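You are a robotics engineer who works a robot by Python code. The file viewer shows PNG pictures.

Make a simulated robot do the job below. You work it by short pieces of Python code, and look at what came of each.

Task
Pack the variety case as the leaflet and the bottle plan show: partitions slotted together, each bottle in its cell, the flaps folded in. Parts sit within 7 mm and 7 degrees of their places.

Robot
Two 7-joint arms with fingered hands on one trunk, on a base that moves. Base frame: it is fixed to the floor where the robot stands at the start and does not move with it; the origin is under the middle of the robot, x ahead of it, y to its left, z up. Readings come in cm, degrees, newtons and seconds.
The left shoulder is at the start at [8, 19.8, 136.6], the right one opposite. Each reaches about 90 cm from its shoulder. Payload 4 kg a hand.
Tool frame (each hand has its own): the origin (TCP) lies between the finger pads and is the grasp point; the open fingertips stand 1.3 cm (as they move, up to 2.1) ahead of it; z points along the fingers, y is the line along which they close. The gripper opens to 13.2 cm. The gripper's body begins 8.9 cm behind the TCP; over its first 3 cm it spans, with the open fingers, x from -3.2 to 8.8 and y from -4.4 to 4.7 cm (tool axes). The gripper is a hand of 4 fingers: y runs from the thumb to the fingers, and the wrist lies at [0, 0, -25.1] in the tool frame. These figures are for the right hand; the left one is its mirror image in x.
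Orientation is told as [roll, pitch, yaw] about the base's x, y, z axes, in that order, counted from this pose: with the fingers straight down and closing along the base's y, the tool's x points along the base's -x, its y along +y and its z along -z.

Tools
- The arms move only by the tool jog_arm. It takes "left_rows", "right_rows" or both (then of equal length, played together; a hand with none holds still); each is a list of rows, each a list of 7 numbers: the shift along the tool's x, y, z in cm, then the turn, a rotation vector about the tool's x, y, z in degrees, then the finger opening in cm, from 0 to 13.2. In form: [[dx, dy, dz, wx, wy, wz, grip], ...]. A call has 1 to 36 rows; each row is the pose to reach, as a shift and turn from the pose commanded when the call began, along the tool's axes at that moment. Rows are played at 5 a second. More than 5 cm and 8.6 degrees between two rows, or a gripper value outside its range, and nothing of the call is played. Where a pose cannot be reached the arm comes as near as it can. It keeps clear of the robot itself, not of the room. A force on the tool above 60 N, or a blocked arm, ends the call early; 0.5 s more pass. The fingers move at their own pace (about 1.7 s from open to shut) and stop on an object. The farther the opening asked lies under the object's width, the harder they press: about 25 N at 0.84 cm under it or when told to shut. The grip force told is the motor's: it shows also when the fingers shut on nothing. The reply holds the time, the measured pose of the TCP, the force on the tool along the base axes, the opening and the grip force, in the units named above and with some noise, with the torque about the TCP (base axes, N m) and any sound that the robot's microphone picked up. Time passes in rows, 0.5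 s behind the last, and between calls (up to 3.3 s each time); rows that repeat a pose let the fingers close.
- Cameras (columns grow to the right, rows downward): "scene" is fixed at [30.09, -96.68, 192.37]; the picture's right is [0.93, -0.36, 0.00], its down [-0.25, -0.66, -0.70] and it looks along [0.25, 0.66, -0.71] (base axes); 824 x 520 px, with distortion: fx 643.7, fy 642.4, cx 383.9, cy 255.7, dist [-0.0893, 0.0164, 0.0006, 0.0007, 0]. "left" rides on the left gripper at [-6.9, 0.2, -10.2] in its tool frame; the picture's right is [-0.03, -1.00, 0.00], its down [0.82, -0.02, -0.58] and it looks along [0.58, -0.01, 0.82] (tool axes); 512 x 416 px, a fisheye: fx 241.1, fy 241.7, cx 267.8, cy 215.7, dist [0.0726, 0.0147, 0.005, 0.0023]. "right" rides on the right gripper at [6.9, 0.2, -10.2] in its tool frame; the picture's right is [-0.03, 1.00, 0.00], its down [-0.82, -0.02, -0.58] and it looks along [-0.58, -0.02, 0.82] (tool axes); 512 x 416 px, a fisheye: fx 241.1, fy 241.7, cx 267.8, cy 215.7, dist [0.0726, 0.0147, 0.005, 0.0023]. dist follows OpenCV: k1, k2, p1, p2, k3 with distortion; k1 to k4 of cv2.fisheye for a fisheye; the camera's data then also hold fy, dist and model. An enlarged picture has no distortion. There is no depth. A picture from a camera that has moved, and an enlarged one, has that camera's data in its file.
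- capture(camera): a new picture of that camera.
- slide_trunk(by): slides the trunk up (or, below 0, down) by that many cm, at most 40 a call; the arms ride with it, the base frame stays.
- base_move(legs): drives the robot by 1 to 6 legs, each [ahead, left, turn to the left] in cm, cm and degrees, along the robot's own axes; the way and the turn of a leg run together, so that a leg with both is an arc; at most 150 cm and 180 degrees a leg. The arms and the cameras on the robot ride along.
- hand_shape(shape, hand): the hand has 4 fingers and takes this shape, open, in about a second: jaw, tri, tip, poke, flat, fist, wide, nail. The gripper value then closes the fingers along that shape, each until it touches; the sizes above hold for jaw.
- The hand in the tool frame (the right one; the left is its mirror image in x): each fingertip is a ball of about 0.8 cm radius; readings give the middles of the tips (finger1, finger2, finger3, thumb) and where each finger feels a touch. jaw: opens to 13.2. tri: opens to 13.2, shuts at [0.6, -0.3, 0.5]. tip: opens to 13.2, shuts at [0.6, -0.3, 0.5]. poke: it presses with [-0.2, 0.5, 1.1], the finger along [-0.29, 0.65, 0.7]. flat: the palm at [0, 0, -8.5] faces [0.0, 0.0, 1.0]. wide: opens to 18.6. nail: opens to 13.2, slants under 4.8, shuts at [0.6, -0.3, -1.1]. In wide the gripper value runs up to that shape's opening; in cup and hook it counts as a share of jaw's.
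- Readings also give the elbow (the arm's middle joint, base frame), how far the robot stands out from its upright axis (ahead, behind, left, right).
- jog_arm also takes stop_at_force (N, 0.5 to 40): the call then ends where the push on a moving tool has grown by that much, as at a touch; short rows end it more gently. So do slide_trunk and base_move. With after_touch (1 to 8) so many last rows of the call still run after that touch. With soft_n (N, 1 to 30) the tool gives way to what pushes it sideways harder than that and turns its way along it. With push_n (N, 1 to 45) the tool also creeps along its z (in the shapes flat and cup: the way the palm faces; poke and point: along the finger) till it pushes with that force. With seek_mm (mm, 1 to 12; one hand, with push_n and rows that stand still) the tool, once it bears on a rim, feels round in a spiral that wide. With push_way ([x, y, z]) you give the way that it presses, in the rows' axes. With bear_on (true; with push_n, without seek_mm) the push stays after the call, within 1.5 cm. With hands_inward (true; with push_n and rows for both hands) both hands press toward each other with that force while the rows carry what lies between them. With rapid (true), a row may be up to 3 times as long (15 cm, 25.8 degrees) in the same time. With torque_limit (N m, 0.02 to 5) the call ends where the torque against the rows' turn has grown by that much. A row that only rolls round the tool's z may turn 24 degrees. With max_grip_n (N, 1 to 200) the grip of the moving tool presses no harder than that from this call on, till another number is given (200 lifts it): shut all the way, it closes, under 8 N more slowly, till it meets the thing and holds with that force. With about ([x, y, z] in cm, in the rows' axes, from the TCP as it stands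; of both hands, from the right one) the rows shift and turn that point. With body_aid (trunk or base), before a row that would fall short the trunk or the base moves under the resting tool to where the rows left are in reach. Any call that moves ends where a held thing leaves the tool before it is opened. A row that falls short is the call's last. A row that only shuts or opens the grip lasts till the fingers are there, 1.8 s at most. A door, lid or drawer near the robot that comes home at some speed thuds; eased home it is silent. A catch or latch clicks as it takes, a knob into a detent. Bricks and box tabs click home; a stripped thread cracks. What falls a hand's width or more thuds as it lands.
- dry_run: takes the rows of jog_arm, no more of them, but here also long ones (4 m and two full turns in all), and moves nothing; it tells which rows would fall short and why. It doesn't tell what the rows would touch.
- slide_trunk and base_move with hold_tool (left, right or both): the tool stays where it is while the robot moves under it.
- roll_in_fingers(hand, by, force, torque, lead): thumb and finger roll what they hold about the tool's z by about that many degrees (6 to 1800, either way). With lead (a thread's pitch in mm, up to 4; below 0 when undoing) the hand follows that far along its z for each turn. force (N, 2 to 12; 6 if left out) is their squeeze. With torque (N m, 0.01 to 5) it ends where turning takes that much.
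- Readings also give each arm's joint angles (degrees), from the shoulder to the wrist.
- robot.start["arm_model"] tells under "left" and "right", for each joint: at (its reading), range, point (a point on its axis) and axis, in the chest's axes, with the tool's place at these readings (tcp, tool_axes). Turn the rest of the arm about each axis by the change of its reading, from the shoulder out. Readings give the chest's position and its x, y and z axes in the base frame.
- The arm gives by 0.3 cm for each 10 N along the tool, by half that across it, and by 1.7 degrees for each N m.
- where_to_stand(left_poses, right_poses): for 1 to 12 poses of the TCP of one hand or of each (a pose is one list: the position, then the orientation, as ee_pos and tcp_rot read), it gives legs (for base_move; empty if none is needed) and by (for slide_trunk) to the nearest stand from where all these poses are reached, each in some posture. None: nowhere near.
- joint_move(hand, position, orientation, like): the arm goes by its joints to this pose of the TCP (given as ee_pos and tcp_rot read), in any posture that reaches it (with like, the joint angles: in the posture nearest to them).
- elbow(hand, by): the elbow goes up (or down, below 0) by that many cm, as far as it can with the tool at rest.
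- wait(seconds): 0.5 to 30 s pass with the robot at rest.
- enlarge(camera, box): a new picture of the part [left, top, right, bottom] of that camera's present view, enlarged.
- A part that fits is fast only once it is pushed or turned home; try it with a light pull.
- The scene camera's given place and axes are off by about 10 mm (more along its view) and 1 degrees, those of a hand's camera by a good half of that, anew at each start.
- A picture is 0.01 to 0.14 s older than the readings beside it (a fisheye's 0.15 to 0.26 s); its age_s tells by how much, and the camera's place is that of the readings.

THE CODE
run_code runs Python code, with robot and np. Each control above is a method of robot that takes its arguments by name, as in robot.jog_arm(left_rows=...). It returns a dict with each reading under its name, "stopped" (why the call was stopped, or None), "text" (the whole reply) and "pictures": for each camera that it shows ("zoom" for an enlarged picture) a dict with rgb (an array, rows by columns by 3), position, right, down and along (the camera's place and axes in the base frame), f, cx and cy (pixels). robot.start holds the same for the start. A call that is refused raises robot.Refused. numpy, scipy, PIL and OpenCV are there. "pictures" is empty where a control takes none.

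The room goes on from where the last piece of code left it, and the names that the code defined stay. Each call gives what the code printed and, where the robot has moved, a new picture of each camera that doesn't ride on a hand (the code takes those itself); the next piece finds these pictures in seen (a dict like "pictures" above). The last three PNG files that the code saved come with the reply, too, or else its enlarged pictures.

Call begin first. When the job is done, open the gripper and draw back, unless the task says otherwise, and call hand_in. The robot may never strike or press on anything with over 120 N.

Request:
begin()

```text
The code runs in /workdir/runs/start0.
clock: 0.0
left_ee_pos: [37.09, 11.5, 102.58]
left_tcp_rot: [0.2, -0.1, -0.1]
left_ft_force: [-1.0, -0.6, -0.1]
left_moment: [0.01, 0.04, -0.02]
left_width: 13.19
left_gripper_force: 0.0
left_shape: jaw
left_fingertips: [[-1.8, 7.35, 0.42], [1.75, 7.43, 0.49], [1.87, -7.33, 0.44], [-1.83, -7.38, 0.47]]
left_joint angles: [-15.8, -50.5, 95.1, 73.7, 105.8, 163.9, -148.4]
left_elbow: [9.41, 19.58, 116.26]
right_ee_pos: [45.17, -55.08, 100.35]
right_tcp_rot: [0.2, 0.1, -0.1]
right_ft_force: [-1.0, 0.8, 0.2]
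right_moment: [-0.01, -0.01, 0.0]
right_width: 13.18
right_gripper_force: 0.0
right_shape: jaw
right_fingertips: [[1.79, 7.48, 0.51], [-1.83, 7.4, 0.56], [-1.9, -7.37, 0.53], [1.8, -7.36, 0.53]]
right_joint angles: [43.6, 22.9, 32.4, 62.6, 106.5, 163.2, -27.1]
right_elbow: [24.18, -35.16, 114.2]
trunk travel left (down, up): [-77.5, 6.5]
robot x, y, heading: [-0.31, 0.18, 0.3]
stands out: [51.1, 27.5, 29.9, 63.3]
chest position: [0.22, -0.24, 136.56]
chest axes: [[1.0, 0.0, -0.0017], [0.0, 1.0, 0.0012], [0.0017, -0.0012, 1.0]]
at 0 s; pictures: scene
```

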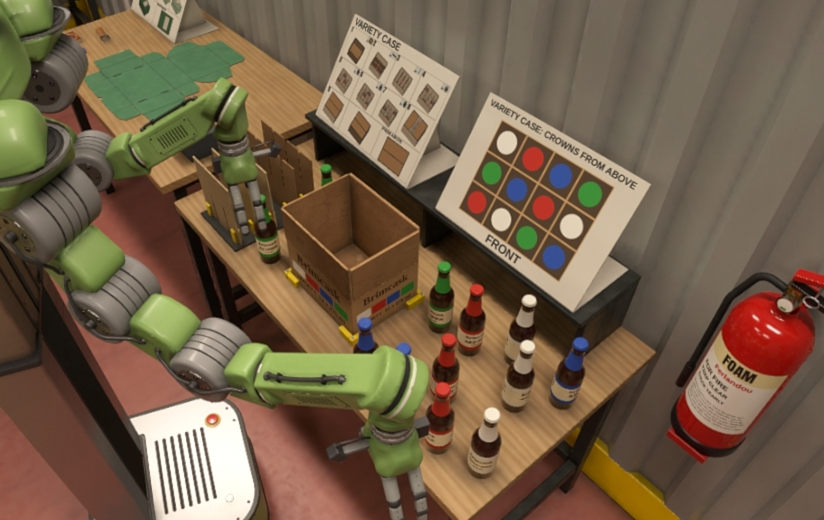

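```python
from PIL import Image
import os
def sv(p,name):
    Image.fromarray(np.asarray(p['rgb']).astype(np.uint8)).save(name)
print(robot.start.keys())
print({k:v for k,v in robot.start['pictures']['scene'].items() if k!='rgb'})
print(robot.start['arm_model'])
r=robot.enlarge(camera='scene',box=[310,5,470,195]); sv(r['pictures']['zoom'],'a.png'); print(r['text'])
r=robot.enlarge(camera='scene',box=[425,85,660,315]); sv(r['pictures']['zoom'],'b.png')
r=robot.enlarge(camera='scene',box=[170,100,440,350]); sv(r['pictures']['zoom'],'c.png')
```

```text
dict_keys(['stopped', 'text', 'clock', 'left_ee_pos', 'left_tcp_rot', 'left_ft_force', 'left_moment', 'left_width', 'left_gripper_force', 'left_shape', 'left_fingertips', 'left_joint angles', 'left_elbow', 'right_ee_pos', 'right_tcp_rot', 'right_ft_force', 'right_moment', 'right_width', 'right_gripper_force', 'right_shape', 'right_fingertips', 'right_joint angles', 'right_elbow', 'trunk travel left (down, up)', 'robot x, y, heading', 'stands out', 'chest position', 'chest axes', 'pictures', 'arm_model'])
{'position': array([ 30.09, -96.68, 192.37]), 'right': array([ 0.9334, -0.3588,  0.    ]), 'down': array([-0.2546, -0.6622, -0.7048]), 'along': array([ 0.2529,  0.6578, -0.7095]), 'f': 643.7, 'cx': 383.9, 'cy': 255.7, 'fy': 642.4, 'dist': array([-0.0893,  0.0164,  0.0006,  0.0007,  0.    ]), 'model': 'radial', 'age_s': 0.025}
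{'left': {'at': [-15.82, -50.52, 95.15, 73.72, 105.81, 163.87, -148.38], 'range': [[-107.0, 107.0], [-66.0, 124.0], [-26.0, 95.0], [2.0, 147.0], [-164.0, 164.0], [-164.0, 164.0], [-172.0, 172.0]], 'point': [[7.76, 19.93, 10.01], [7.77, 19.91, 0.0], [-4.68, 23.43, -10.7], [9.15, 19.51, -20.09], [19.07, 16.7, -18.61], [36.62, 11.74, -8.72], [36.67, 11.72, -15.72]], 'axis': [[-0.0017, 0.0012, 1.0], [-0.2726, -0.9621, 0.0007], [-0.2726, -0.9621, 0.0007], [-0.2726, -0.9621, 0.0007], [-0.846, 0.2393, -0.4765], [-0.7406, 0.4554, 0.494], [-0.0068, 0.0026, 1.0]], 'slides': [False, False, False, False, False, False, False], 'tcp': [36.79, 11.67, -33.86], 'tool_axes': [[-1.0, 0.0002, -0.0068], [0.0003, 1.0, -0.0026], [0.0068, -0.0026, -1.0]]}, 'right': {'at': [43.57, 22.89, 32.39, 62.64, 106.48, 163.18, -27.09], 'range': [[-107.0, 107.0], [-66.0, 124.0], [-26.0, 95.0], [2.0, 147.0], [-164.0, 164.0], [-164.0, 164.0], [-172.0, 172.0]], 'point': [[7.76, -19.58, 10.05], [7.77, -19.59, 0.05], [12.53, -24.11, -15.41], [24.03, -35.05, -21.98], [31.5, -42.16, -20.57], [44.77, -54.78, -10.82], [44.79, -54.79, -17.82]], 'axis': [[0.0017, -0.0012, -1.0], [-0.6892, -0.7246, -0.0003], [-0.6892, -0.7246, -0.0003], [-0.6892, -0.7246, -0.0003], [0.6395, -0.6085, 0.47], [0.7721, -0.3951, -0.4978], [0.0023, -0.0014, -1.0]], 'slides': [False, False, False, False, False, False, False], 'tcp': [44.83, -54.82, -35.96], 'tool_axes': [[-1.0, 0.0, -0.0023], [0.0, 1.0, -0.0014], [0.0023, -0.0014, -1.0]]}}
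2.66 times; it has an f, cx and cy of its own
at 0 s; pictures: a.png, b.png, c.png
```

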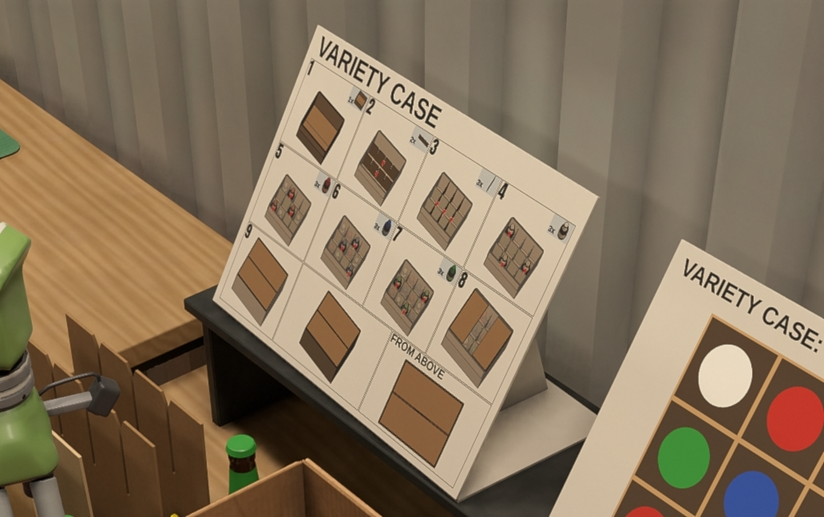

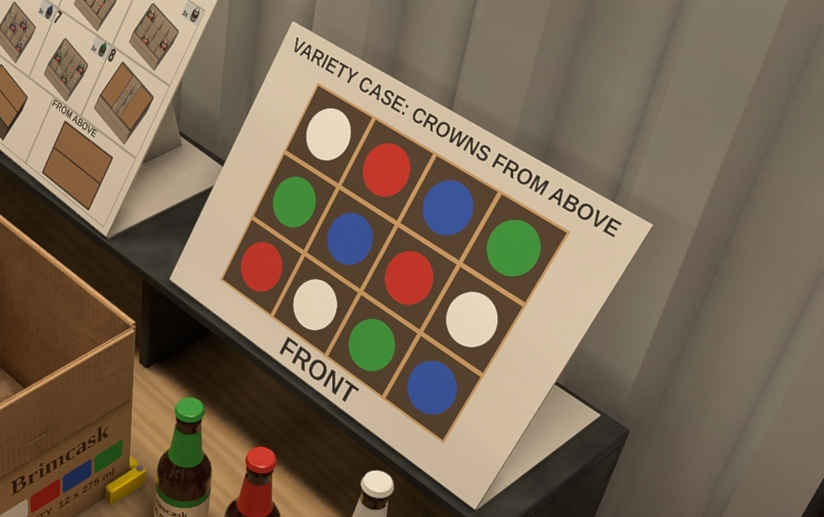

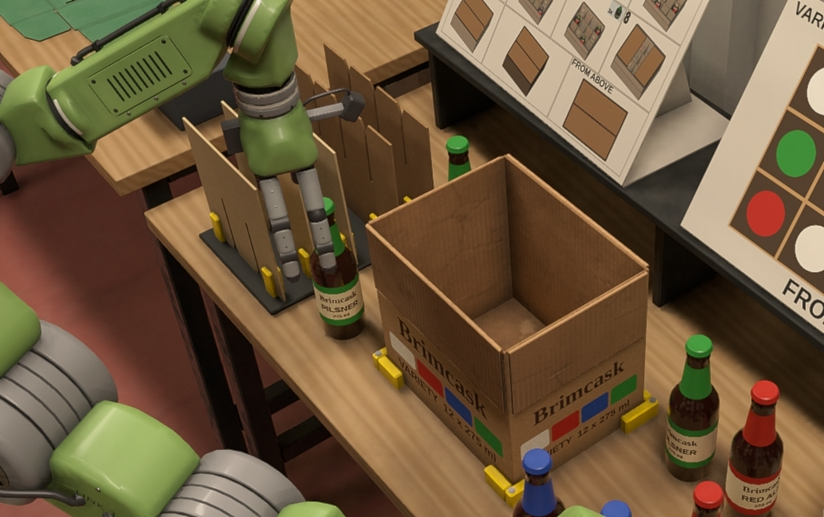

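```python
r=robot.enlarge(camera='scene',box=[335,20,455,110]); sv(r['pictures']['zoom'],'a.png'); print(r['text'])
r=robot.enlarge(camera='scene',box=[312,60,442,190]); sv(r['pictures']['zoom'],'b.png')
L=robot.capture(camera='left')['pictures']['left']; R=robot.capture(camera='right')['pictures']['right']
Image.fromarray(np.hstack([L['rgb'],R['rgb']])).resize((1536,624)).save('c.png')
print({k:v for k,v in L.items() if k!='rgb'})
print({k:v for k,v in R.items() if k!='rgb'})
```

```text
5.58 times; it has an f, cx and cy of its own
{'position': array([ 43.99,  11.67, 112.71]), 'right': array([ 2.430e-02, -9.997e-01,  5.000e-04]), 'down': array([-0.8181, -0.0195,  0.5746]), 'along': array([-0.5744, -0.0144, -0.8184]), 'f': 241.1, 'cx': 267.8, 'cy': 215.7, 'fy': 241.7, 'dist': array([0.0726, 0.0147, 0.005 , 0.0023]), 'model': 'fisheye', 'age_s': 0.203}
{'position': array([ 38.19, -54.78, 110.54]), 'right': array([0.0249, 0.9997, 0.0013]), 'down': array([ 0.816 , -0.021 ,  0.5776]), 'along': array([ 0.5774, -0.0134, -0.8163]), 'f': 241.1, 'cx': 267.8, 'cy': 215.7, 'fy': 241.7, 'dist': array([0.0726, 0.0147, 0.005 , 0.0023]), 'model': 'fisheye', 'age_s': 0.248}
at 0 s; pictures: a.png, b.png, c.png
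```

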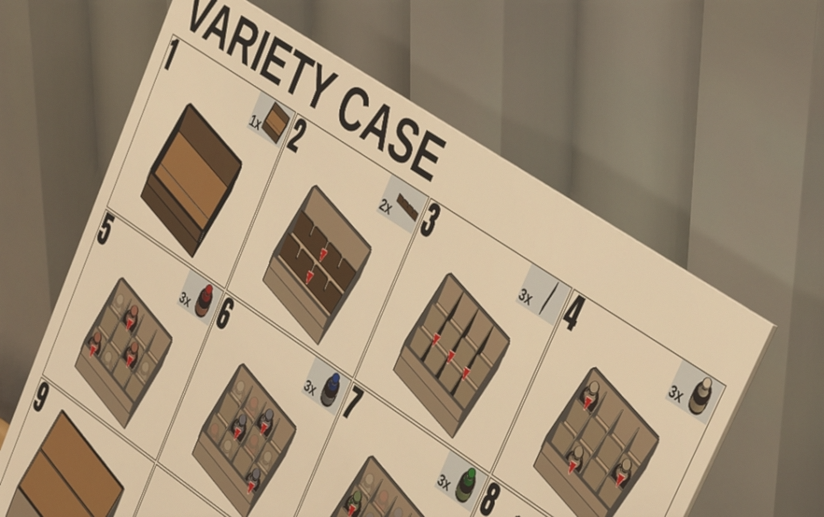

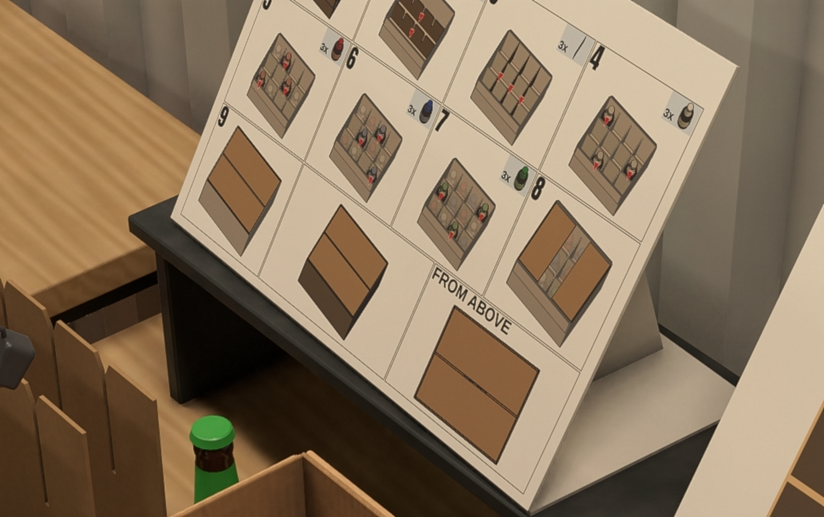

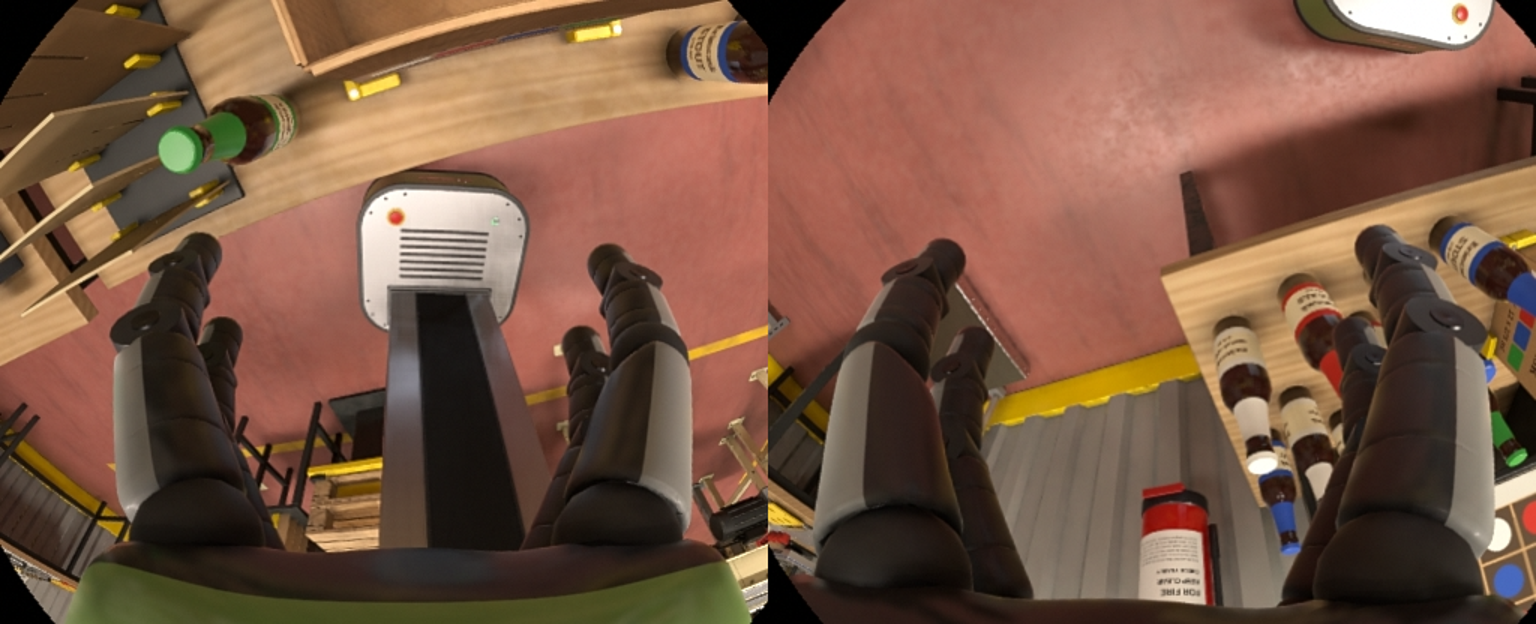

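```python
import cv2
from scipy.spatial.transform import Rotation as Rot
np.set_printoptions(precision=2,suppress=True,linewidth=160)
R0=np.diag([-1.,1,-1])
def rpy2R(rpy): return Rot.from_euler('xyz',rpy,degrees=True).as_matrix()@R0
def R2rpy(R): return Rot.from_matrix(R@R0).as_euler('xyz',degrees=True)
def camR(p):
    M=np.array([p['right'],p['down'],p['along']],float).T
    U,_,Vt=np.linalg.svd(M); return U@Vt
def Kof(p): return np.array([[p['f'],0,p['cx']],[0,p.get('fy',p['f']),p['cy']],[0,0,1.]])
def ray(p,uv):
    uv=np.array(uv,float).reshape(-1,1,2); m=p.get('model')
    if m=='fisheye': n=cv2.fisheye.undistortPoints(uv,Kof(p),np.array(p['dist'],float))
    elif m=='radial': n=cv2.undistortPoints(uv,Kof(p),np.array(p['dist'],float))
    else: n=cv2.undistortPoints(uv,Kof(p),None)
    n=n.reshape(-1,2); d=np.c_[n,np.ones(len(n))]@camR(p).T
    d/=np.linalg.norm(d,axis=1,keepdims=True)
    return d if len(d)>1 else d[0]
def proj(p,X):
    X=np.array(X,float).reshape(-1,3); Xc=(X-np.array(p['position']))@camR(p); m=p.get('model')
    if m=='fisheye':
        r=np.hypot(Xc[:,0],Xc[:,1]); th=np.arctan2(r,Xc[:,2]); k=p['dist']
        td=th*(1+k[0]*th**2+k[1]*th**4+k[2]*th**6+k[3]*th**8)
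        uv=np.c_[p['f']*td*Xc[:,0]/np.maximum(r,1e-9)+p['cx'],p['fy']*td*Xc[:,1]/np.maximum(r,1e-9)+p['cy']]
    else:
        uv,_=cv2.projectPoints(Xc,np.zeros(3),np.zeros(3),Kof(p),np.array(p['dist'],float) if m=='radial' else None); uv=uv.reshape(-1,2)
    return uv if len(uv)>1 else uv[0]
def onz(p,uv,z):
    d=np.atleast_2d(ray(p,uv)); o=np.array(p['position']); t=(z-o[2])/d[:,2]; X=o+d*t[:,None]
    return X if len(X)>1 else X[0]
def tri(obs):
    A=np.zeros((3,3));b=np.zeros(3);L=[]
    for p,uv in obs:
        d=ray(p,uv);o=np.array(p['position']);M=np.eye(3)-np.outer(d,d);A+=M;b+=M@o;L.append((M,o))
    X=np.linalg.solve(A,b); return X,np.array([np.linalg.norm(M@(X-o)) for M,o in L])
S0=robot.start['pictures']['scene']; L0=L; Rr0=R
print(tri([(S0,(262,199)),(L0,(180/1.5,150/1.5))]))
print(tri([(S0,(491,414)),(Rr0,((1261-768)/1.5,462/1.5))]))
print(tri([(S0,(580,343)),(Rr0,((1290-768)/1.5,549/1.5))]))
print('table corner',tri([(S0,(176,203)),(L0,(102/1.5,270/1.5))]))
r=robot.enlarge(camera='scene',box=[265,165,435,350]); sv(r['pictures']['zoom'],'a.png'); Z1=r['pictures']['zoom']; print({k:v for k,v in Z1.items() if k!='rgb'})
r=robot.enlarge(camera='scene',box=[180,110,340,270]); sv(r['pictures']['zoom'],'b.png'); Z2=r['pictures']['zoom']
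r=robot.enlarge(camera='scene',box=[330,250,670,520]); sv(r['pictures']['zoom'],'c.png'); Z3=r['pictures']['zoom']
```

```text
(array([43.46, 21.21, 96.16]), array([1.48, 1.48]))
(array([ 70.17, -46.35,  90.06]), array([0.17, 0.17]))
(array([ 93.59, -38.63,  91.14]), array([0.62, 0.62]))
table corner (array([24.54, 54.74, 73.3 ]), array([0.25, 0.25]))
{'position': array([ 30.09, -96.68, 192.37]), 'right': array([ 0.93, -0.36,  0.  ]), 'down': array([-0.25, -0.66, -0.7 ]), 'along': array([ 0.25,  0.66, -0.71]), 'f': 1787.9, 'cx': 506.8, 'cy': 253.6, 'age_s': 0.025}
at 0 s; pictures: a.png, b.png, c.png
```

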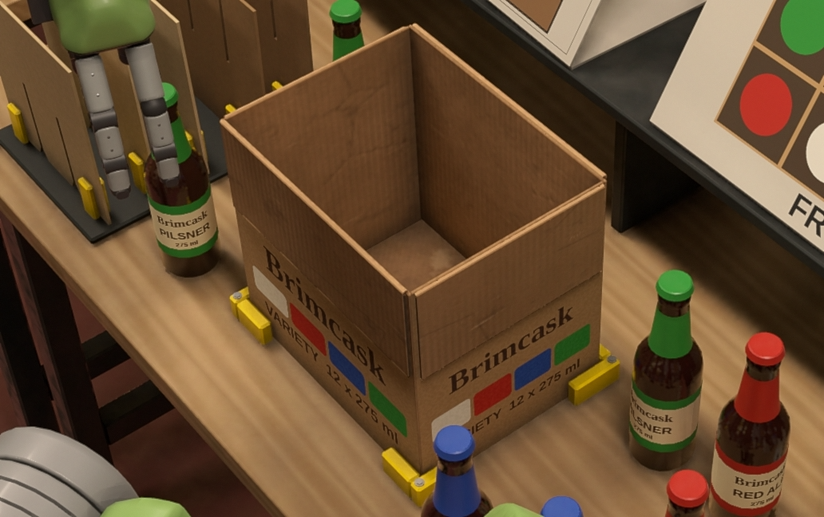

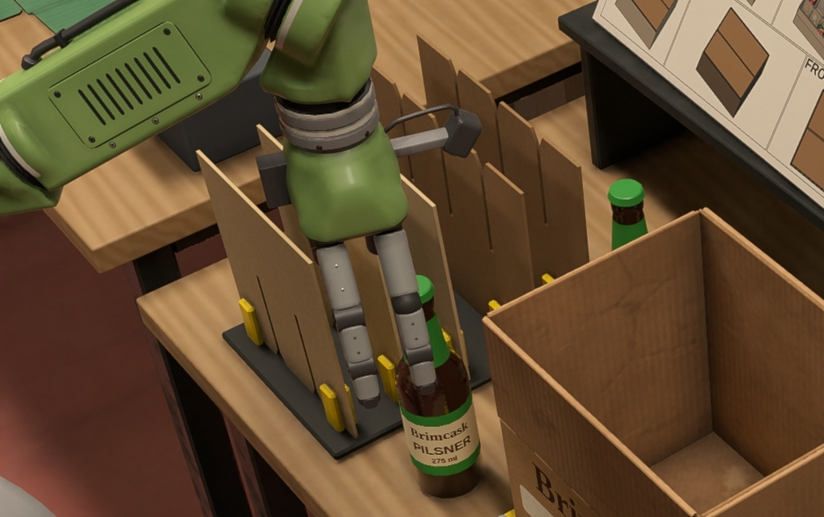

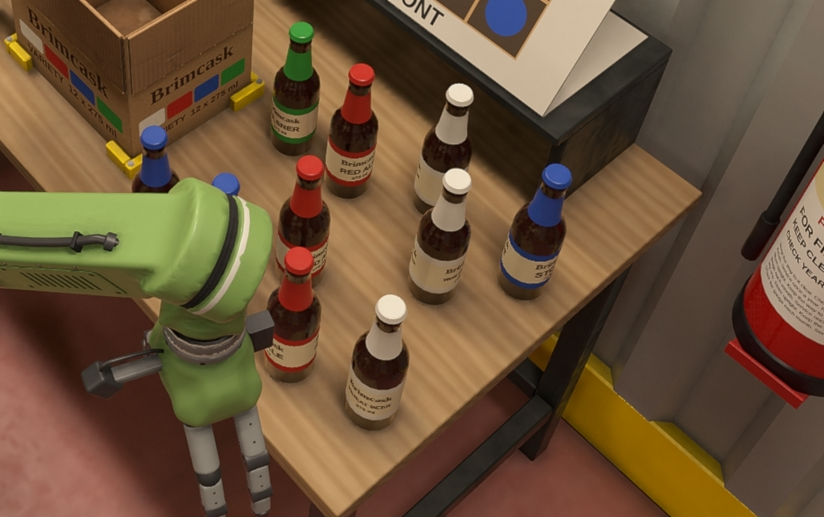

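```python
for zt in (70,73):
    print('z',zt)
    print('table corners',onz(Z2,(138,297),zt),onz(Z3,(338,515),zt),onz(Z3,(702,191),zt))
    print('box bottom',onz(Z1,(252,300),zt),onz(Z1,(420,478),zt),onz(Z1,(600,362),zt),onz(Z1,(420,221),zt))
    print('rack',onz(Z2,(223,333),zt),onz(Z2,(338,456),zt))
for z in (95,97,99,101):
    print(z,onz(Z1,[(222,120),(412,293),(606,180),(412,25)],z).round(1).tolist())
for z in (88,90,92):
    print(z,onz(Z1,[(412,376),(601,272)],z).round(1).tolist())
```

```text
z 70
table corners [24.02 60.08 70.  ] [ 61.9  -56.19  70.  ] [122.43 -36.15  70.  ]
box bottom [49.13 19.64 70.  ] [57.02 -5.87 70.  ] [76.64  0.76 70.  ] [67.37 24.06 70.  ]
rack [30.47 52.24 70.  ] [36.9  32.88 70.  ]
z 73
table corners [24.17 56.24 73.  ] [ 61.12 -57.19  73.  ] [120.16 -37.63  73.  ]
box bottom [48.67 16.79 73.  ] [56.36 -8.1  73.  ] [75.49 -1.63 73.  ] [66.45 21.1  73.  ]
rack [30.46 48.59 73.  ] [36.73 29.7  73.  ]
95 [[48.4, 16.7, 95.0], [56.7, -7.7, 95.0], [75.2, -1.5, 95.0], [67.2, 23.0, 95.0]]
97 [[48.0, 14.3, 97.0], [56.1, -9.6, 97.0], [74.3, -3.5, 97.0], [66.4, 20.6, 97.0]]
99 [[47.6, 12.0, 99.0], [55.6, -11.4, 99.0], [73.3, -5.4, 99.0], [65.7, 18.1, 99.0]]
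101 [[47.2, 9.7, 101.0], [55.0, -13.2, 101.0], [72.4, -7.4, 101.0], [64.9, 15.7, 101.0]]
88 [[55.7, -9.7, 88.0], [73.7, -4.6, 88.0]]
90 [[55.2, -11.4, 90.0], [72.9, -6.4, 90.0]]
92 [[54.7, -13.0, 92.0], [72.0, -8.2, 92.0]]
at 0 s; pictures: none, as the robot has not moved
```

```python
ST=dict(robot.start)
GR={'left':13.2,'right':13.2}
def upd(r):
    for k,v in r.items():
        if k not in('pictures',): ST[k]=v
    return r
def pose(h): return np.array(ST[h+'_ee_pos'],float), rpy2R(ST[h+'_tcp_rot'])
def show(h=None):
    for hh in ([h] if h else ['left','right']):
        p=np.array(ST[hh+'_ee_pos'])
        print(hh,'T',toT(p).round(2),'rpyT',R2rpy(RT.T@pose(hh)[1]).round(1),'F',(RT.T@np.array(ST[hh+'_ft_force'])).round(1),'M',(RT.T@np.array(ST[hh+'_moment'])).round(2),'w',ST[hh+'_width'],'gf',ST[hh+'_gripper_force'],'q',ST[hh+'_joint angles'],'stop',ST.get('stopped'))
YAW=18.0
RT=Rot.from_euler('z',YAW,degrees=True).as_matrix()
def toT(p): return np.array(p,float)@RT
def toB(p): return np.array(p,float)@RT.T
def RofT(yaw=0,pitch=0,roll=0): return RT@rpy2R([roll,pitch,yaw])
def path_rows(h,wps,step=2.5,ang=6.0,start=None,ease=True):
    # wps: list of (posB,R,grip)
    p0,Rs=start if start else pose(h); rows=[]; pp,Rp=p0,Rs
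    for (p,Rg,g) in wps:
        rv=Rot.from_matrix(Rp.T@Rg).as_rotvec()
        n=max(1,int(np.ceil(max(np.linalg.norm(p-pp)/step,np.degrees(np.linalg.norm(rv))/ang))))
        if ease and n>2: n+=1
        for i in range(1,n+1):
            s=i/n
            if ease and n>2: s=0.7*s+0.3*(0.5-0.5*np.cos(np.pi*s))
            pi=pp+(p-pp)*s; Ri=Rp@Rot.from_rotvec(rv*s).as_matrix()
            rows.append((pi,Ri,g))
        pp,Rp=p,Rg
    return rows
def rel(rows,p0,Rs):
    return [list(map(float,np.r_[Rs.T@(p-p0),np.degrees(Rot.from_matrix(Rs.T@Rg).as_rotvec()),g])) for p,Rg,g in rows]
def play(h,rows,**kw):
    r=None
    while rows:
        ch,rows=rows[:36],rows[36:]
        p0,Rs=pose(h)
        r=upd(robot.jog_arm(**{h+'_rows':rel(ch,p0,Rs)},**kw)); GR[h]=ch[-1][2]
        if r['stopped']: print('STOPPED:',r['stopped']); break
    return r
def go(h,pT=None,R=None,g=None,step=2.5,ang=6.0,hold=0,**kw):
    p0,Rs=pose(h); p=p0 if pT is None else toB(pT); R=Rs if R is None else R; g=GR[h] if g is None else g
    rows=path_rows(h,[(p,R,g)],step,ang); rows+= [rows[-1]]*hold
    r=play(h,rows,**kw)
    e=np.linalg.norm(pose(h)[0]-p); a=np.degrees(Rot.from_matrix(pose(h)[1].T@R).magnitude())
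    if e>0.4 or a>1.5: print('!! off target by %.2f cm %.1f deg'%(e,a))
    return r
def dry(h,pT,R,step=4,ang=8):
    p0,Rs=pose(h); rows=path_rows(h,[(toB(pT),R,GR[h])],step,ang,ease=False)
    if len(rows)>36: rows=[rows[int(round(i))] for i in np.linspace(0,len(rows)-1,36)]
    return robot.dry_run(**{h+'_rows':rel(rows,p0,Rs)})['text']
def cap(c,name=None,scale=2):
    p=robot.capture(camera=c)['pictures'][c]
    if name:
        im=Image.fromarray(p['rgb']); 
        if c!='scene': im=im.resize((im.width*scale,im.height*scale),Image.LANCZOS)
        im.save(name)
    return p
def zoom(c,box,name=None):
    p=robot.enlarge(camera=c,box=[int(v) for v in box])['pictures']['zoom']
    if name: sv(p,name)
    return p
show()
for h in('left','right'):
    p,Rr=pose(h); print(dry(h,toT(p)+[0,0,13],Rr))
print(robot.capture(camera='left').keys())
```

```text
left T [ 38.83  -0.52 102.58] rpyT [  0.2  -0.1 -18.1] F [-1.1 -0.3 -0.1] M [ 0.02  0.03 -0.02] w 13.19 gf 0.0 q [-15.8, -50.5, 95.1, 73.7, 105.8, 163.9, -148.4] stop None
right T [ 25.94 -66.34 100.35] rpyT [  0.2   0.1 -18.1] F [-0.7  1.1  0.2] M [-0.01 -0.01  0.  ] w 13.18 gf 0.0 q [43.6, 22.9, 32.4, 62.6, 106.5, 163.2, -27.1] stop None
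left hand would fall short: row 1, 2, 3, 4 (row 1: joint 3, 6 at its end (1 is at the shoulder); short by 3.1 cm and 0.0 degrees; no clear posture reaches the last pose from here; it does with the base -14.1 cm ahead and 14.1 to the left; it does with the tool turned by [0.0, -30.0, 0.0] degrees about the base axes; with body_aid the robot looks for a place from which the rows are in reach)
left fingertips at the last pose, as now bent (base frame): [[38.8, 19.0, 115.1], [35.2, 19.0, 115.1], [35.2, 4.2, 115.1], [38.8, 4.2, 115.1]]
every row is in reach
right fingertips at the last pose, as now bent (base frame): [[43.2, -47.5, 112.9], [46.8, -47.5, 112.9], [46.8, -62.3, 112.9], [43.2, -62.3, 112.9]]
dict_keys(['stopped', 'text', 'taken', 'pictures'])
at 0 s; pictures: scene
```

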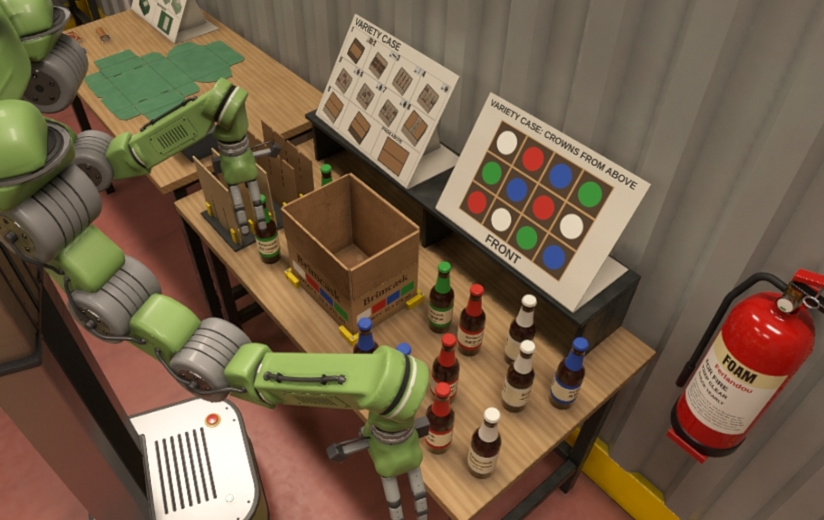

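```python
from scipy.optimize import least_squares
AM=robot.start['arm_model']
def fk(h,q,pts=False):
    m=AM[h]; Rm=np.eye(3); t=np.zeros(3); P=[]
    for i in range(7):
        a=np.array(m['axis'][i]); a=a/np.linalg.norm(a); c=np.array(m['point'][i])
        P.append(Rm@c+t)
        Ri=Rot.from_rotvec(a*np.radians(q[i]-m['at'][i])).as_matrix()
        t=Rm@(c-Ri@c)+t; Rm=Rm@Ri
    p=Rm@np.array(m['tcp'])+t; Rt=Rm@np.array(m['tool_axes']).T
    return (p,Rt,np.array(P)) if pts else (p,Rt)
def ik(h,p,Rt,q0,w=1e-3):
    lo,hi=np.array(AM[h]['range']).T
    q0=np.clip(q0,lo+1e-3,hi-1e-3)
    def f(q):
        pp,RR=fk(h,q); return np.r_[pp-p,np.degrees(Rot.from_matrix(RR@Rt.T).as_rotvec())*0.5,w*(q-q0)]
    s=least_squares(f,q0,bounds=(lo,hi),max_nfev=60); return s.x,np.linalg.norm(s.fun[:6])
import time
t=time.time()
for h,q0 in(('right',ST['right_joint angles']),):
  for dz in(-55,-45,-35,-28,-22,-16):
    line=[]
    for rr in(25,30,35,40,45,50,55,60,65):
        q,e=ik(h,np.array([7.76+rr,-19.58,dz]),R0,np.array([0,22.9,32.4,62.6,106.5,163.2,-70.]))
        line.append('%4.1f'%e)
    print(dz,line)
print(time.time()-t)
for dz,rr in((-45,45),(-35,45),(-22,45),(-22,55),(-45,55)):
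    q,e=ik('right',np.array([7.76+rr,-19.58,dz]),R0,np.array([0,22.9,32.4,62.6,106.5,163.2,-70.])); print(dz,rr,q,e); print(fk('right',q,True)[2].round(0).tolist())
```

```text
-55 [' 0.0', ' 0.0', ' 0.0', ' 0.0', ' 0.0', ' 0.0', ' 0.0', ' 1.8', ' 5.4']
-45 [' 0.0', ' 0.0', ' 0.0', ' 0.0', ' 0.0', ' 0.0', ' 0.0', ' 0.0', ' 2.5']
-35 [' 0.0', ' 0.0', ' 0.0', ' 0.0', ' 0.0', ' 0.0', ' 0.0', ' 0.0', ' 0.8']
-28 [' 4.1', ' 4.3', ' 3.7', ' 1.8', ' 0.0', ' 0.0', ' 0.0', ' 0.0', ' 0.3']
-22 [' 8.3', ' 8.3', ' 7.9', ' 5.9', ' 1.9', ' 0.0', ' 0.0', ' 0.0', ' 0.3']
-16 ['12.4', '12.4', '12.1', ' 8.7', ' 4.1', ' 1.2', ' 0.0', ' 0.0', ' 0.7']
7.151432275772095
-45 45 [ -0.05  15.79  12.35  86.2  116.35 152.25  26.37] 0.0006352420067090822
[[8.0, -20.0, 10.0], [8.0, -20.0, 0.0], [12.0, -20.0, -16.0], [23.0, -20.0, -29.0], [34.0, -20.0, -28.0], [53.0, -20.0, -20.0], [53.0, -20.0, -27.0]]
-35 45 [ -0.04  -0.98  64.27  54.69 105.77 164.    15.77] 0.00035057451422455197
[[8.0, -20.0, 10.0], [8.0, -20.0, 0.0], [8.0, -20.0, -17.0], [24.0, -20.0, -21.0], [34.0, -20.0, -20.0], [53.0, -20.0, -10.0], [53.0, -20.0, -17.0]]
-22 45 [ -0.02   9.12  95.    13.9  105.77 164.    15.75] 1.9201089412290795
[[8.0, -20.0, 10.0], [8.0, -20.0, 0.0], [10.0, -20.0, -17.0], [26.0, -20.0, -9.0], [36.0, -20.0, -7.0], [54.0, -20.0, 2.0], [54.0, -20.0, -5.0]]
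-22 55 [ -0.01  36.67  59.31  22.01 105.77 164.    15.75] 0.0003613364212225996
[[8.0, -20.0, 10.0], [8.0, -20.0, 0.0], [18.0, -20.0, -13.0], [34.0, -20.0, -8.0], [44.0, -20.0, -7.0], [63.0, -20.0, 3.0], [63.0, -20.0, -4.0]]
-45 55 [ -0.04  36.58   8.02  57.57 134.29 128.09  44.28] 0.0006148940612122561
[[8.0, -20.0, 10.0], [8.0, -20.0, 0.0], [18.0, -20.0, -13.0], [32.0, -20.0, -23.0], [42.0, -20.0, -24.0], [63.0, -20.0, -20.0], [63.0, -20.0, -27.0]]
at 0 s; pictures: none, as the robot has not moved
```

```python
r=upd(robot.slide_trunk(by=6.3)); print(r['text'])
r=upd(robot.base_move(legs=[[0,0,18]])); print(r['text'])
show()
cap('left','a.png'); cap('right','b.png')
```

```text
clock: 1.3
left_ee_pos: [37.16, 11.54, 108.89]
left_tcp_rot: [0.2, 0.0, -0.1]
left_ft_force: [0.3, -0.3, -0.4]
left_moment: [-0.01, 0.0, 0.03]
left_width: 13.19
left_gripper_force: 0.0
left_shape: jaw
left_fingertips: [[-1.8, 7.35, 0.42], [1.75, 7.43, 0.49], [1.87, -7.33, 0.44], [-1.83, -7.38, 0.47]]
left_joint angles: [-15.8, -50.9, 96.1, 73.2, 105.6, 164.1, -148.6]
left_elbow: [9.45, 19.37, 122.78]
right_ee_pos: [45.17, -54.96, 106.57]
right_tcp_rot: [0.2, 0.1, -0.1]
right_ft_force: [-0.2, -0.3, -0.3]
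right_moment: [-0.04, 0.03, 0.03]
right_width: 13.18
right_gripper_force: 0.1
right_shape: jaw
right_fingertips: [[1.79, 7.48, 0.51], [-1.83, 7.4, 0.56], [-1.9, -7.37, 0.53], [1.8, -7.36, 0.53]]
right_joint angles: [43.6, 22.6, 33.6, 61.7, 106.2, 163.5, -27.4]
right_elbow: [24.14, -35.46, 120.8]
trunk travel left (down, up): [-83.8, 0.2]
robot x, y, heading: [-0.31, 0.18, 0.3]
stands out: [51.2, 27.5, 29.9, 63.3]
chest position: [0.31, -0.15, 142.55]
chest axes: [[1.0, 0.0, -0.0018], [0.0, 1.0, 0.0012], [0.0018, -0.0012, 1.0]]
clock: 3.0
left_ee_pos: [31.71, 22.27, 108.97]
left_tcp_rot: [0.1, -0.2, 18.1]
left_ft_force: [-1.2, 0.5, -0.4]
left_moment: [-0.01, -0.02, 0.02]
left_width: 13.19
left_gripper_force: 0.0
left_shape: jaw
left_fingertips: [[-1.8, 7.35, 0.42], [1.75, 7.43, 0.49], [1.87, -7.33, 0.44], [-1.83, -7.38, 0.47]]
left_joint angles: [-15.8, -51.0, 96.1, 73.1, 105.5, 164.1, -148.7]
left_elbow: [2.88, 21.47, 122.88]
right_ee_pos: [60.02, -38.56, 106.51]
right_tcp_rot: [0.1, 0.1, 18.0]
right_ft_force: [0.3, 0.3, -0.1]
right_moment: [-0.05, 0.01, -0.01]
right_width: 13.18
right_gripper_force: 0.3
right_shape: jaw
right_fingertips: [[1.79, 7.48, 0.51], [-1.83, 7.4, 0.56], [-1.9, -7.37, 0.53], [1.8, -7.36, 0.53]]
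right_joint angles: [43.6, 22.6, 33.7, 61.7, 106.1, 163.5, -27.4]
right_elbow: [33.89, -26.05, 120.92]
trunk travel left (down, up): [-83.6, 0.4]
robot x, y, heading: [0.27, 0.03, 18.0]
stands out: [51.1, 27.5, 29.8, 63.4]
chest position: [0.34, -0.15, 142.55]
chest axes: [[0.951, 0.3093, -0.0015], [-0.3093, 0.951, 0.0018], [0.002, -0.0012, 1.0]]
left T [ 37.04  11.38 108.97] rpyT [ 0.1 -0.2  0.1] F [-1.   0.8 -0.4] M [-0.02 -0.02  0.02] w 13.19 gf 0.0 q [-15.8, -51.0, 96.1, 73.1, 105.5, 164.1, -148.7] stop None
right T [ 45.17 -55.22 106.51] rpyT [ 0.1  0.1 -0. ] F [ 0.4  0.2 -0.1] M [-0.04  0.02 -0.01] w 13.18 gf 0.3 q [43.6, 22.6, 33.7, 61.7, 106.1, 163.5, -27.4] stop None
at 3 s; pictures: scene, a.png, b.png
```

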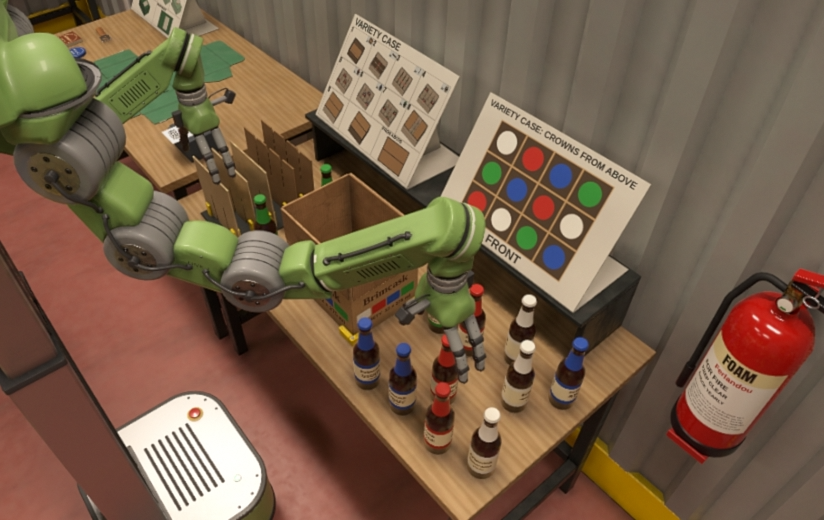

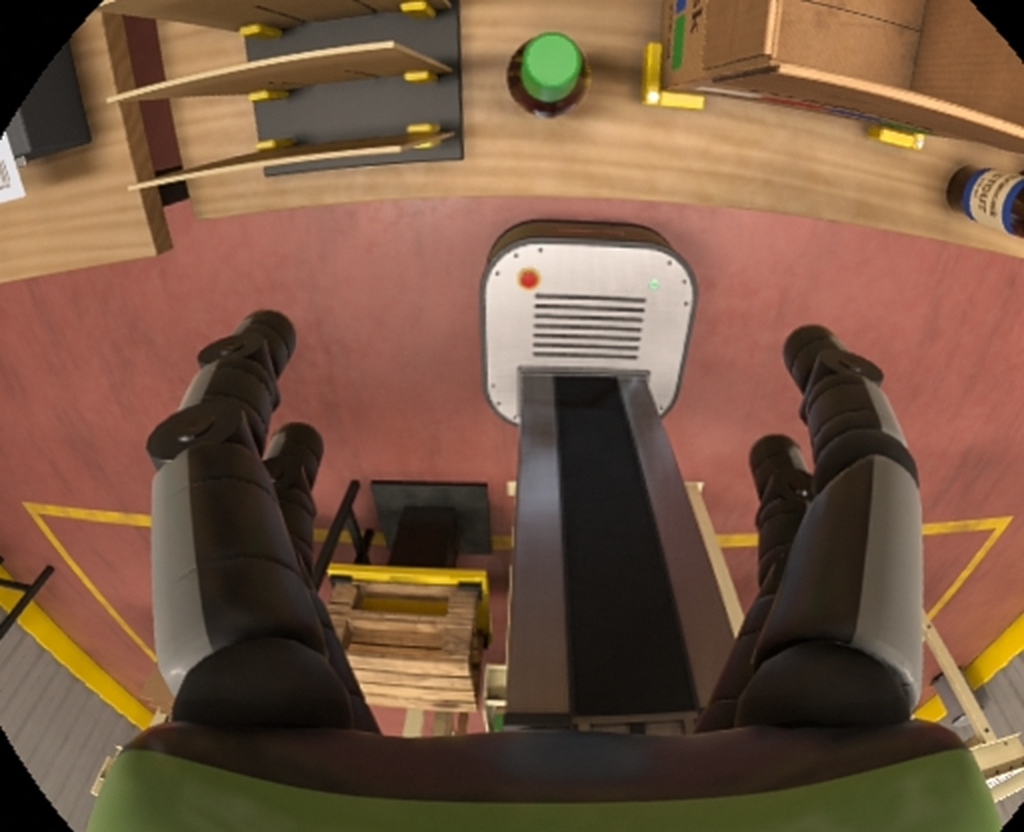

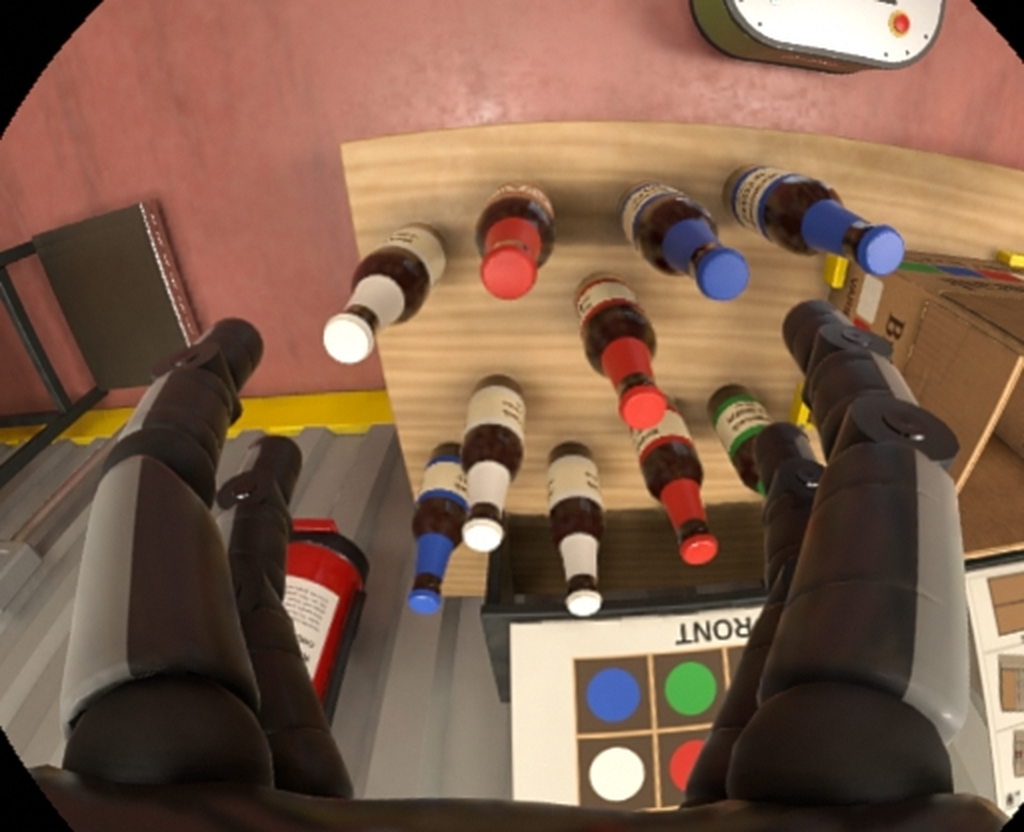

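```python
PICS={}
def shot(c,key,name=None,scale=2,w=True):
    if w: upd(robot.wait(seconds=0.5))
    p=dict(cap(c,name,scale)); p['hand']=c
    if c!='scene': p['tcp']=pose(c)
    PICS[key]=p; return p
shot('left','L1'); shot('right','R1')
S1=seen['scene']
print('shelf corner',toT(tri([(S1,(575,318)),(PICS['R1'],(483/2,610/2))])[0]))
print('plan corner',toT(tri([(S1,(574,309)),(PICS['R1'],(511/2,622/2))])[0]))
print('table corner',toT(tri([(S1,(472,519)),(PICS['R1'],(342/2,143/2))])[0]))
print(dry('left',[50,8,112],RofT(0)))
go('left',[50,8,111],RofT(0))
go('left',[57,-10,113],RofT(0))
show('left')
shot('left','L2','a.png')
```

```text
shelf corner [ 82.79 -60.99  87.75]
plan corner [ 85.96 -58.47  86.75]
table corner [ 40.19 -72.75  72.96]
left hand would fall short: row 1 (row 1: joint 3, 6 at its end (1 is at the shoulder); short by 2.3 cm and 0.0 degrees; another posture of the arm reaches the last pose; with body_aid the robot looks for a place from which the rows are in reach)
left fingertips at the last pose, as now bent (base frame): [[44.5, 30.7, 111.5], [41.0, 29.6, 111.5], [45.6, 15.5, 111.5], [49.0, 16.6, 111.5]]
left T [ 56.87 -10.08 112.99] rpyT [0.1 0.2 0. ] F [ 0.5 -0.8  0.3] M [-0.01 -0.02  0.01] w 13.19 gf 0.0 q [-31.3, 35.9, 49.1, 24.1, 125.8, 140.3, -112.8] stop None
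at 9 s; pictures: scene, a.png
```

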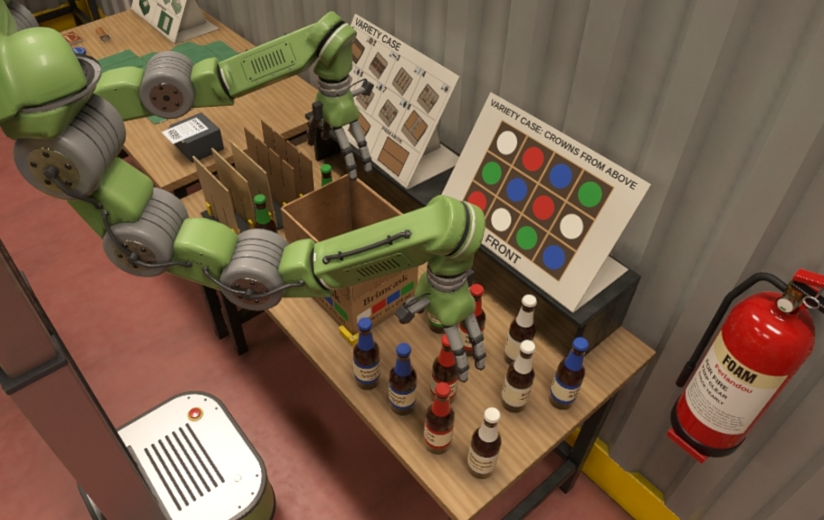

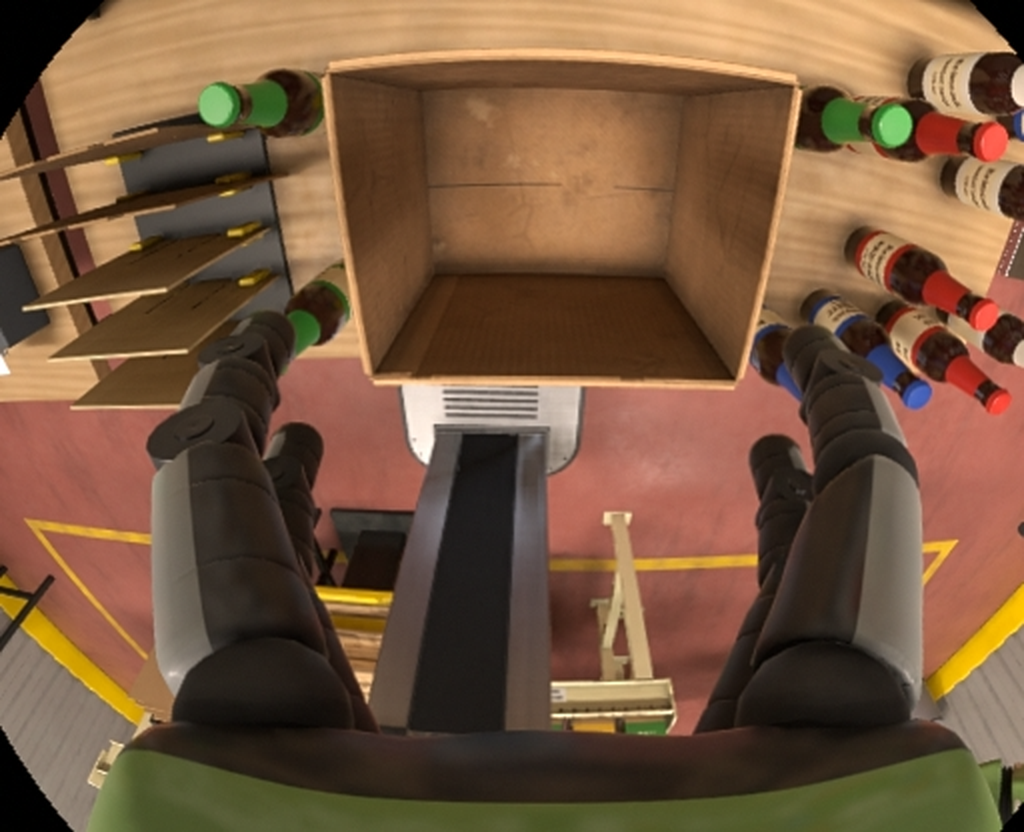

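```python
PICS['L2z']=zoom('left',[150,10,415,205],'a.png'); print({k:v for k,v in PICS['L2z'].items() if k!='rgb'},PICS['L2z']['rgb'].shape)
PICS['L2z2']=zoom('left',[0,40,170,210],'b.png')
PICS['L2z3']=zoom('left',[150,15,210,65],'c.png')
```

```text
{'position': array([ 63.85,  10.32, 123.38]), 'right': array([ 0.33, -0.94, -0.  ]), 'down': array([-0.77, -0.27,  0.58]), 'along': array([-0.55, -0.19, -0.81]), 'f': 344.8, 'cx': 222.0, 'cy': 465.4, 'age_s': 0.184} (512, 512, 3)
at 9 s; pictures: a.png, b.png, c.png
```

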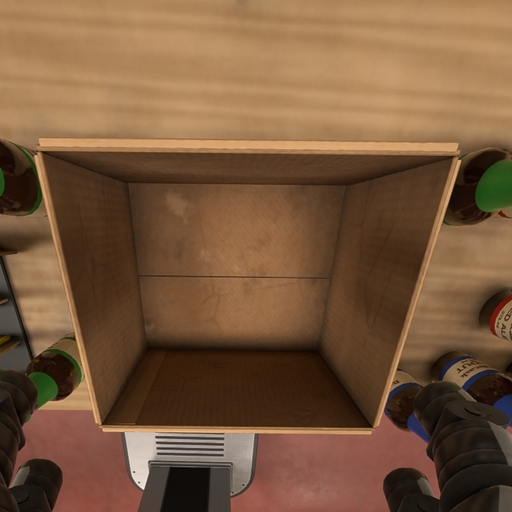

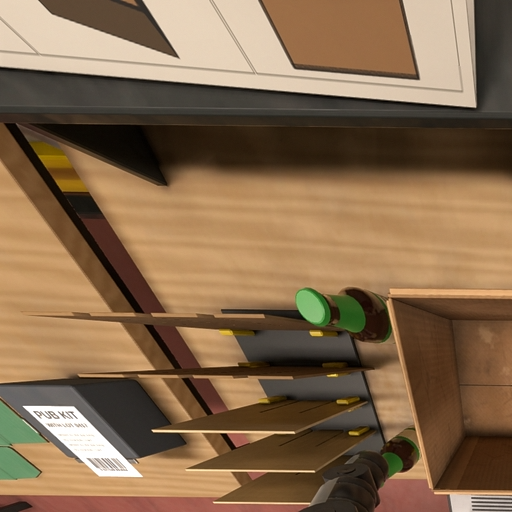

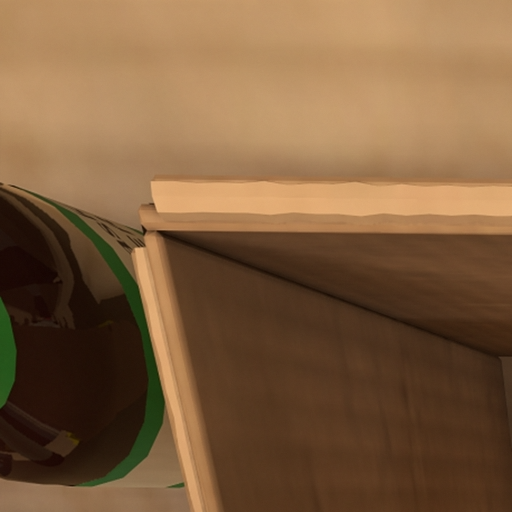

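```python
def hires(c,key,XT,half=24):
    p=PICS[key]; u,v=proj(p,toB(XT))
    W,H=(824,520) if c=='scene' else (512,416)
    if not(4<u<W-4 and 4<v<H-4): return None
    b=[max(0,u-half),max(0,v-half),min(W,u+half),min(H,v+half)]
    try: z=dict(zoom(c,b))
    except robot.Refused as e: print(e); return None
    z['hand']=c; z['tcp']=p.get('tcp'); 
    return z
BOXPTS={'tFL':(51.3,0.6,95.5),'tFR':(51.3,-24.8,95.5),'tBL':(70.3,0.6,95.5),'tBR':(70.3,-24.8,95.5),
        'bFL':(51.3,0.6,73.4),'bFR':(51.3,-24.8,73.4),'bBL':(70.3,0.6,73.4),'bBR':(70.3,-24.8,73.4)}
ZS={}
def survey(c,key,pts=BOXPTS):
    for k,X in pts.items():
        z=hires(c,key,X)
        if z is not None: ZS[(key,k)]=z
t=time.time(); survey('left','L2'); print(time.time()-t, ZS[('L2','tFL')]['f'])
go('left',[60,-2,112],RofT(60))
shot('left','L3','a.png'); survey('left','L3')
go('left',[57,-8,112],RofT(135))
shot('left','L4','b.png'); survey('left','L4')
show('left')
go('left',[58,-4,112],RofT(180))
shot('left','L5','c.png'); survey('left','L5')
show('left')
```

```text
12.268931150436401 1910.0
left T [ 56.87  -8.01 112.05] rpyT [ -0.2  -0.1 134.8] F [ 0.9  1.  -0.6] M [ 0.01 -0.    0.  ] w 13.19 gf 0.1 q [-29.6, 34.3, 37.5, 43.2, 115.0, 153.4, 9.6] stop None
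left T [ 58.05  -3.83 112.02] rpyT [  0.   -0.1 179.9] F [ 0.3 -0.6  0.7] M [-0.01  0.03  0.  ] w 13.19 gf 0.1 q [-25.3, 30.5, 44.0, 40.2, 116.0, 152.6, 51.2] stop None
at 20 s; pictures: scene, a.png, b.png, c.png
```

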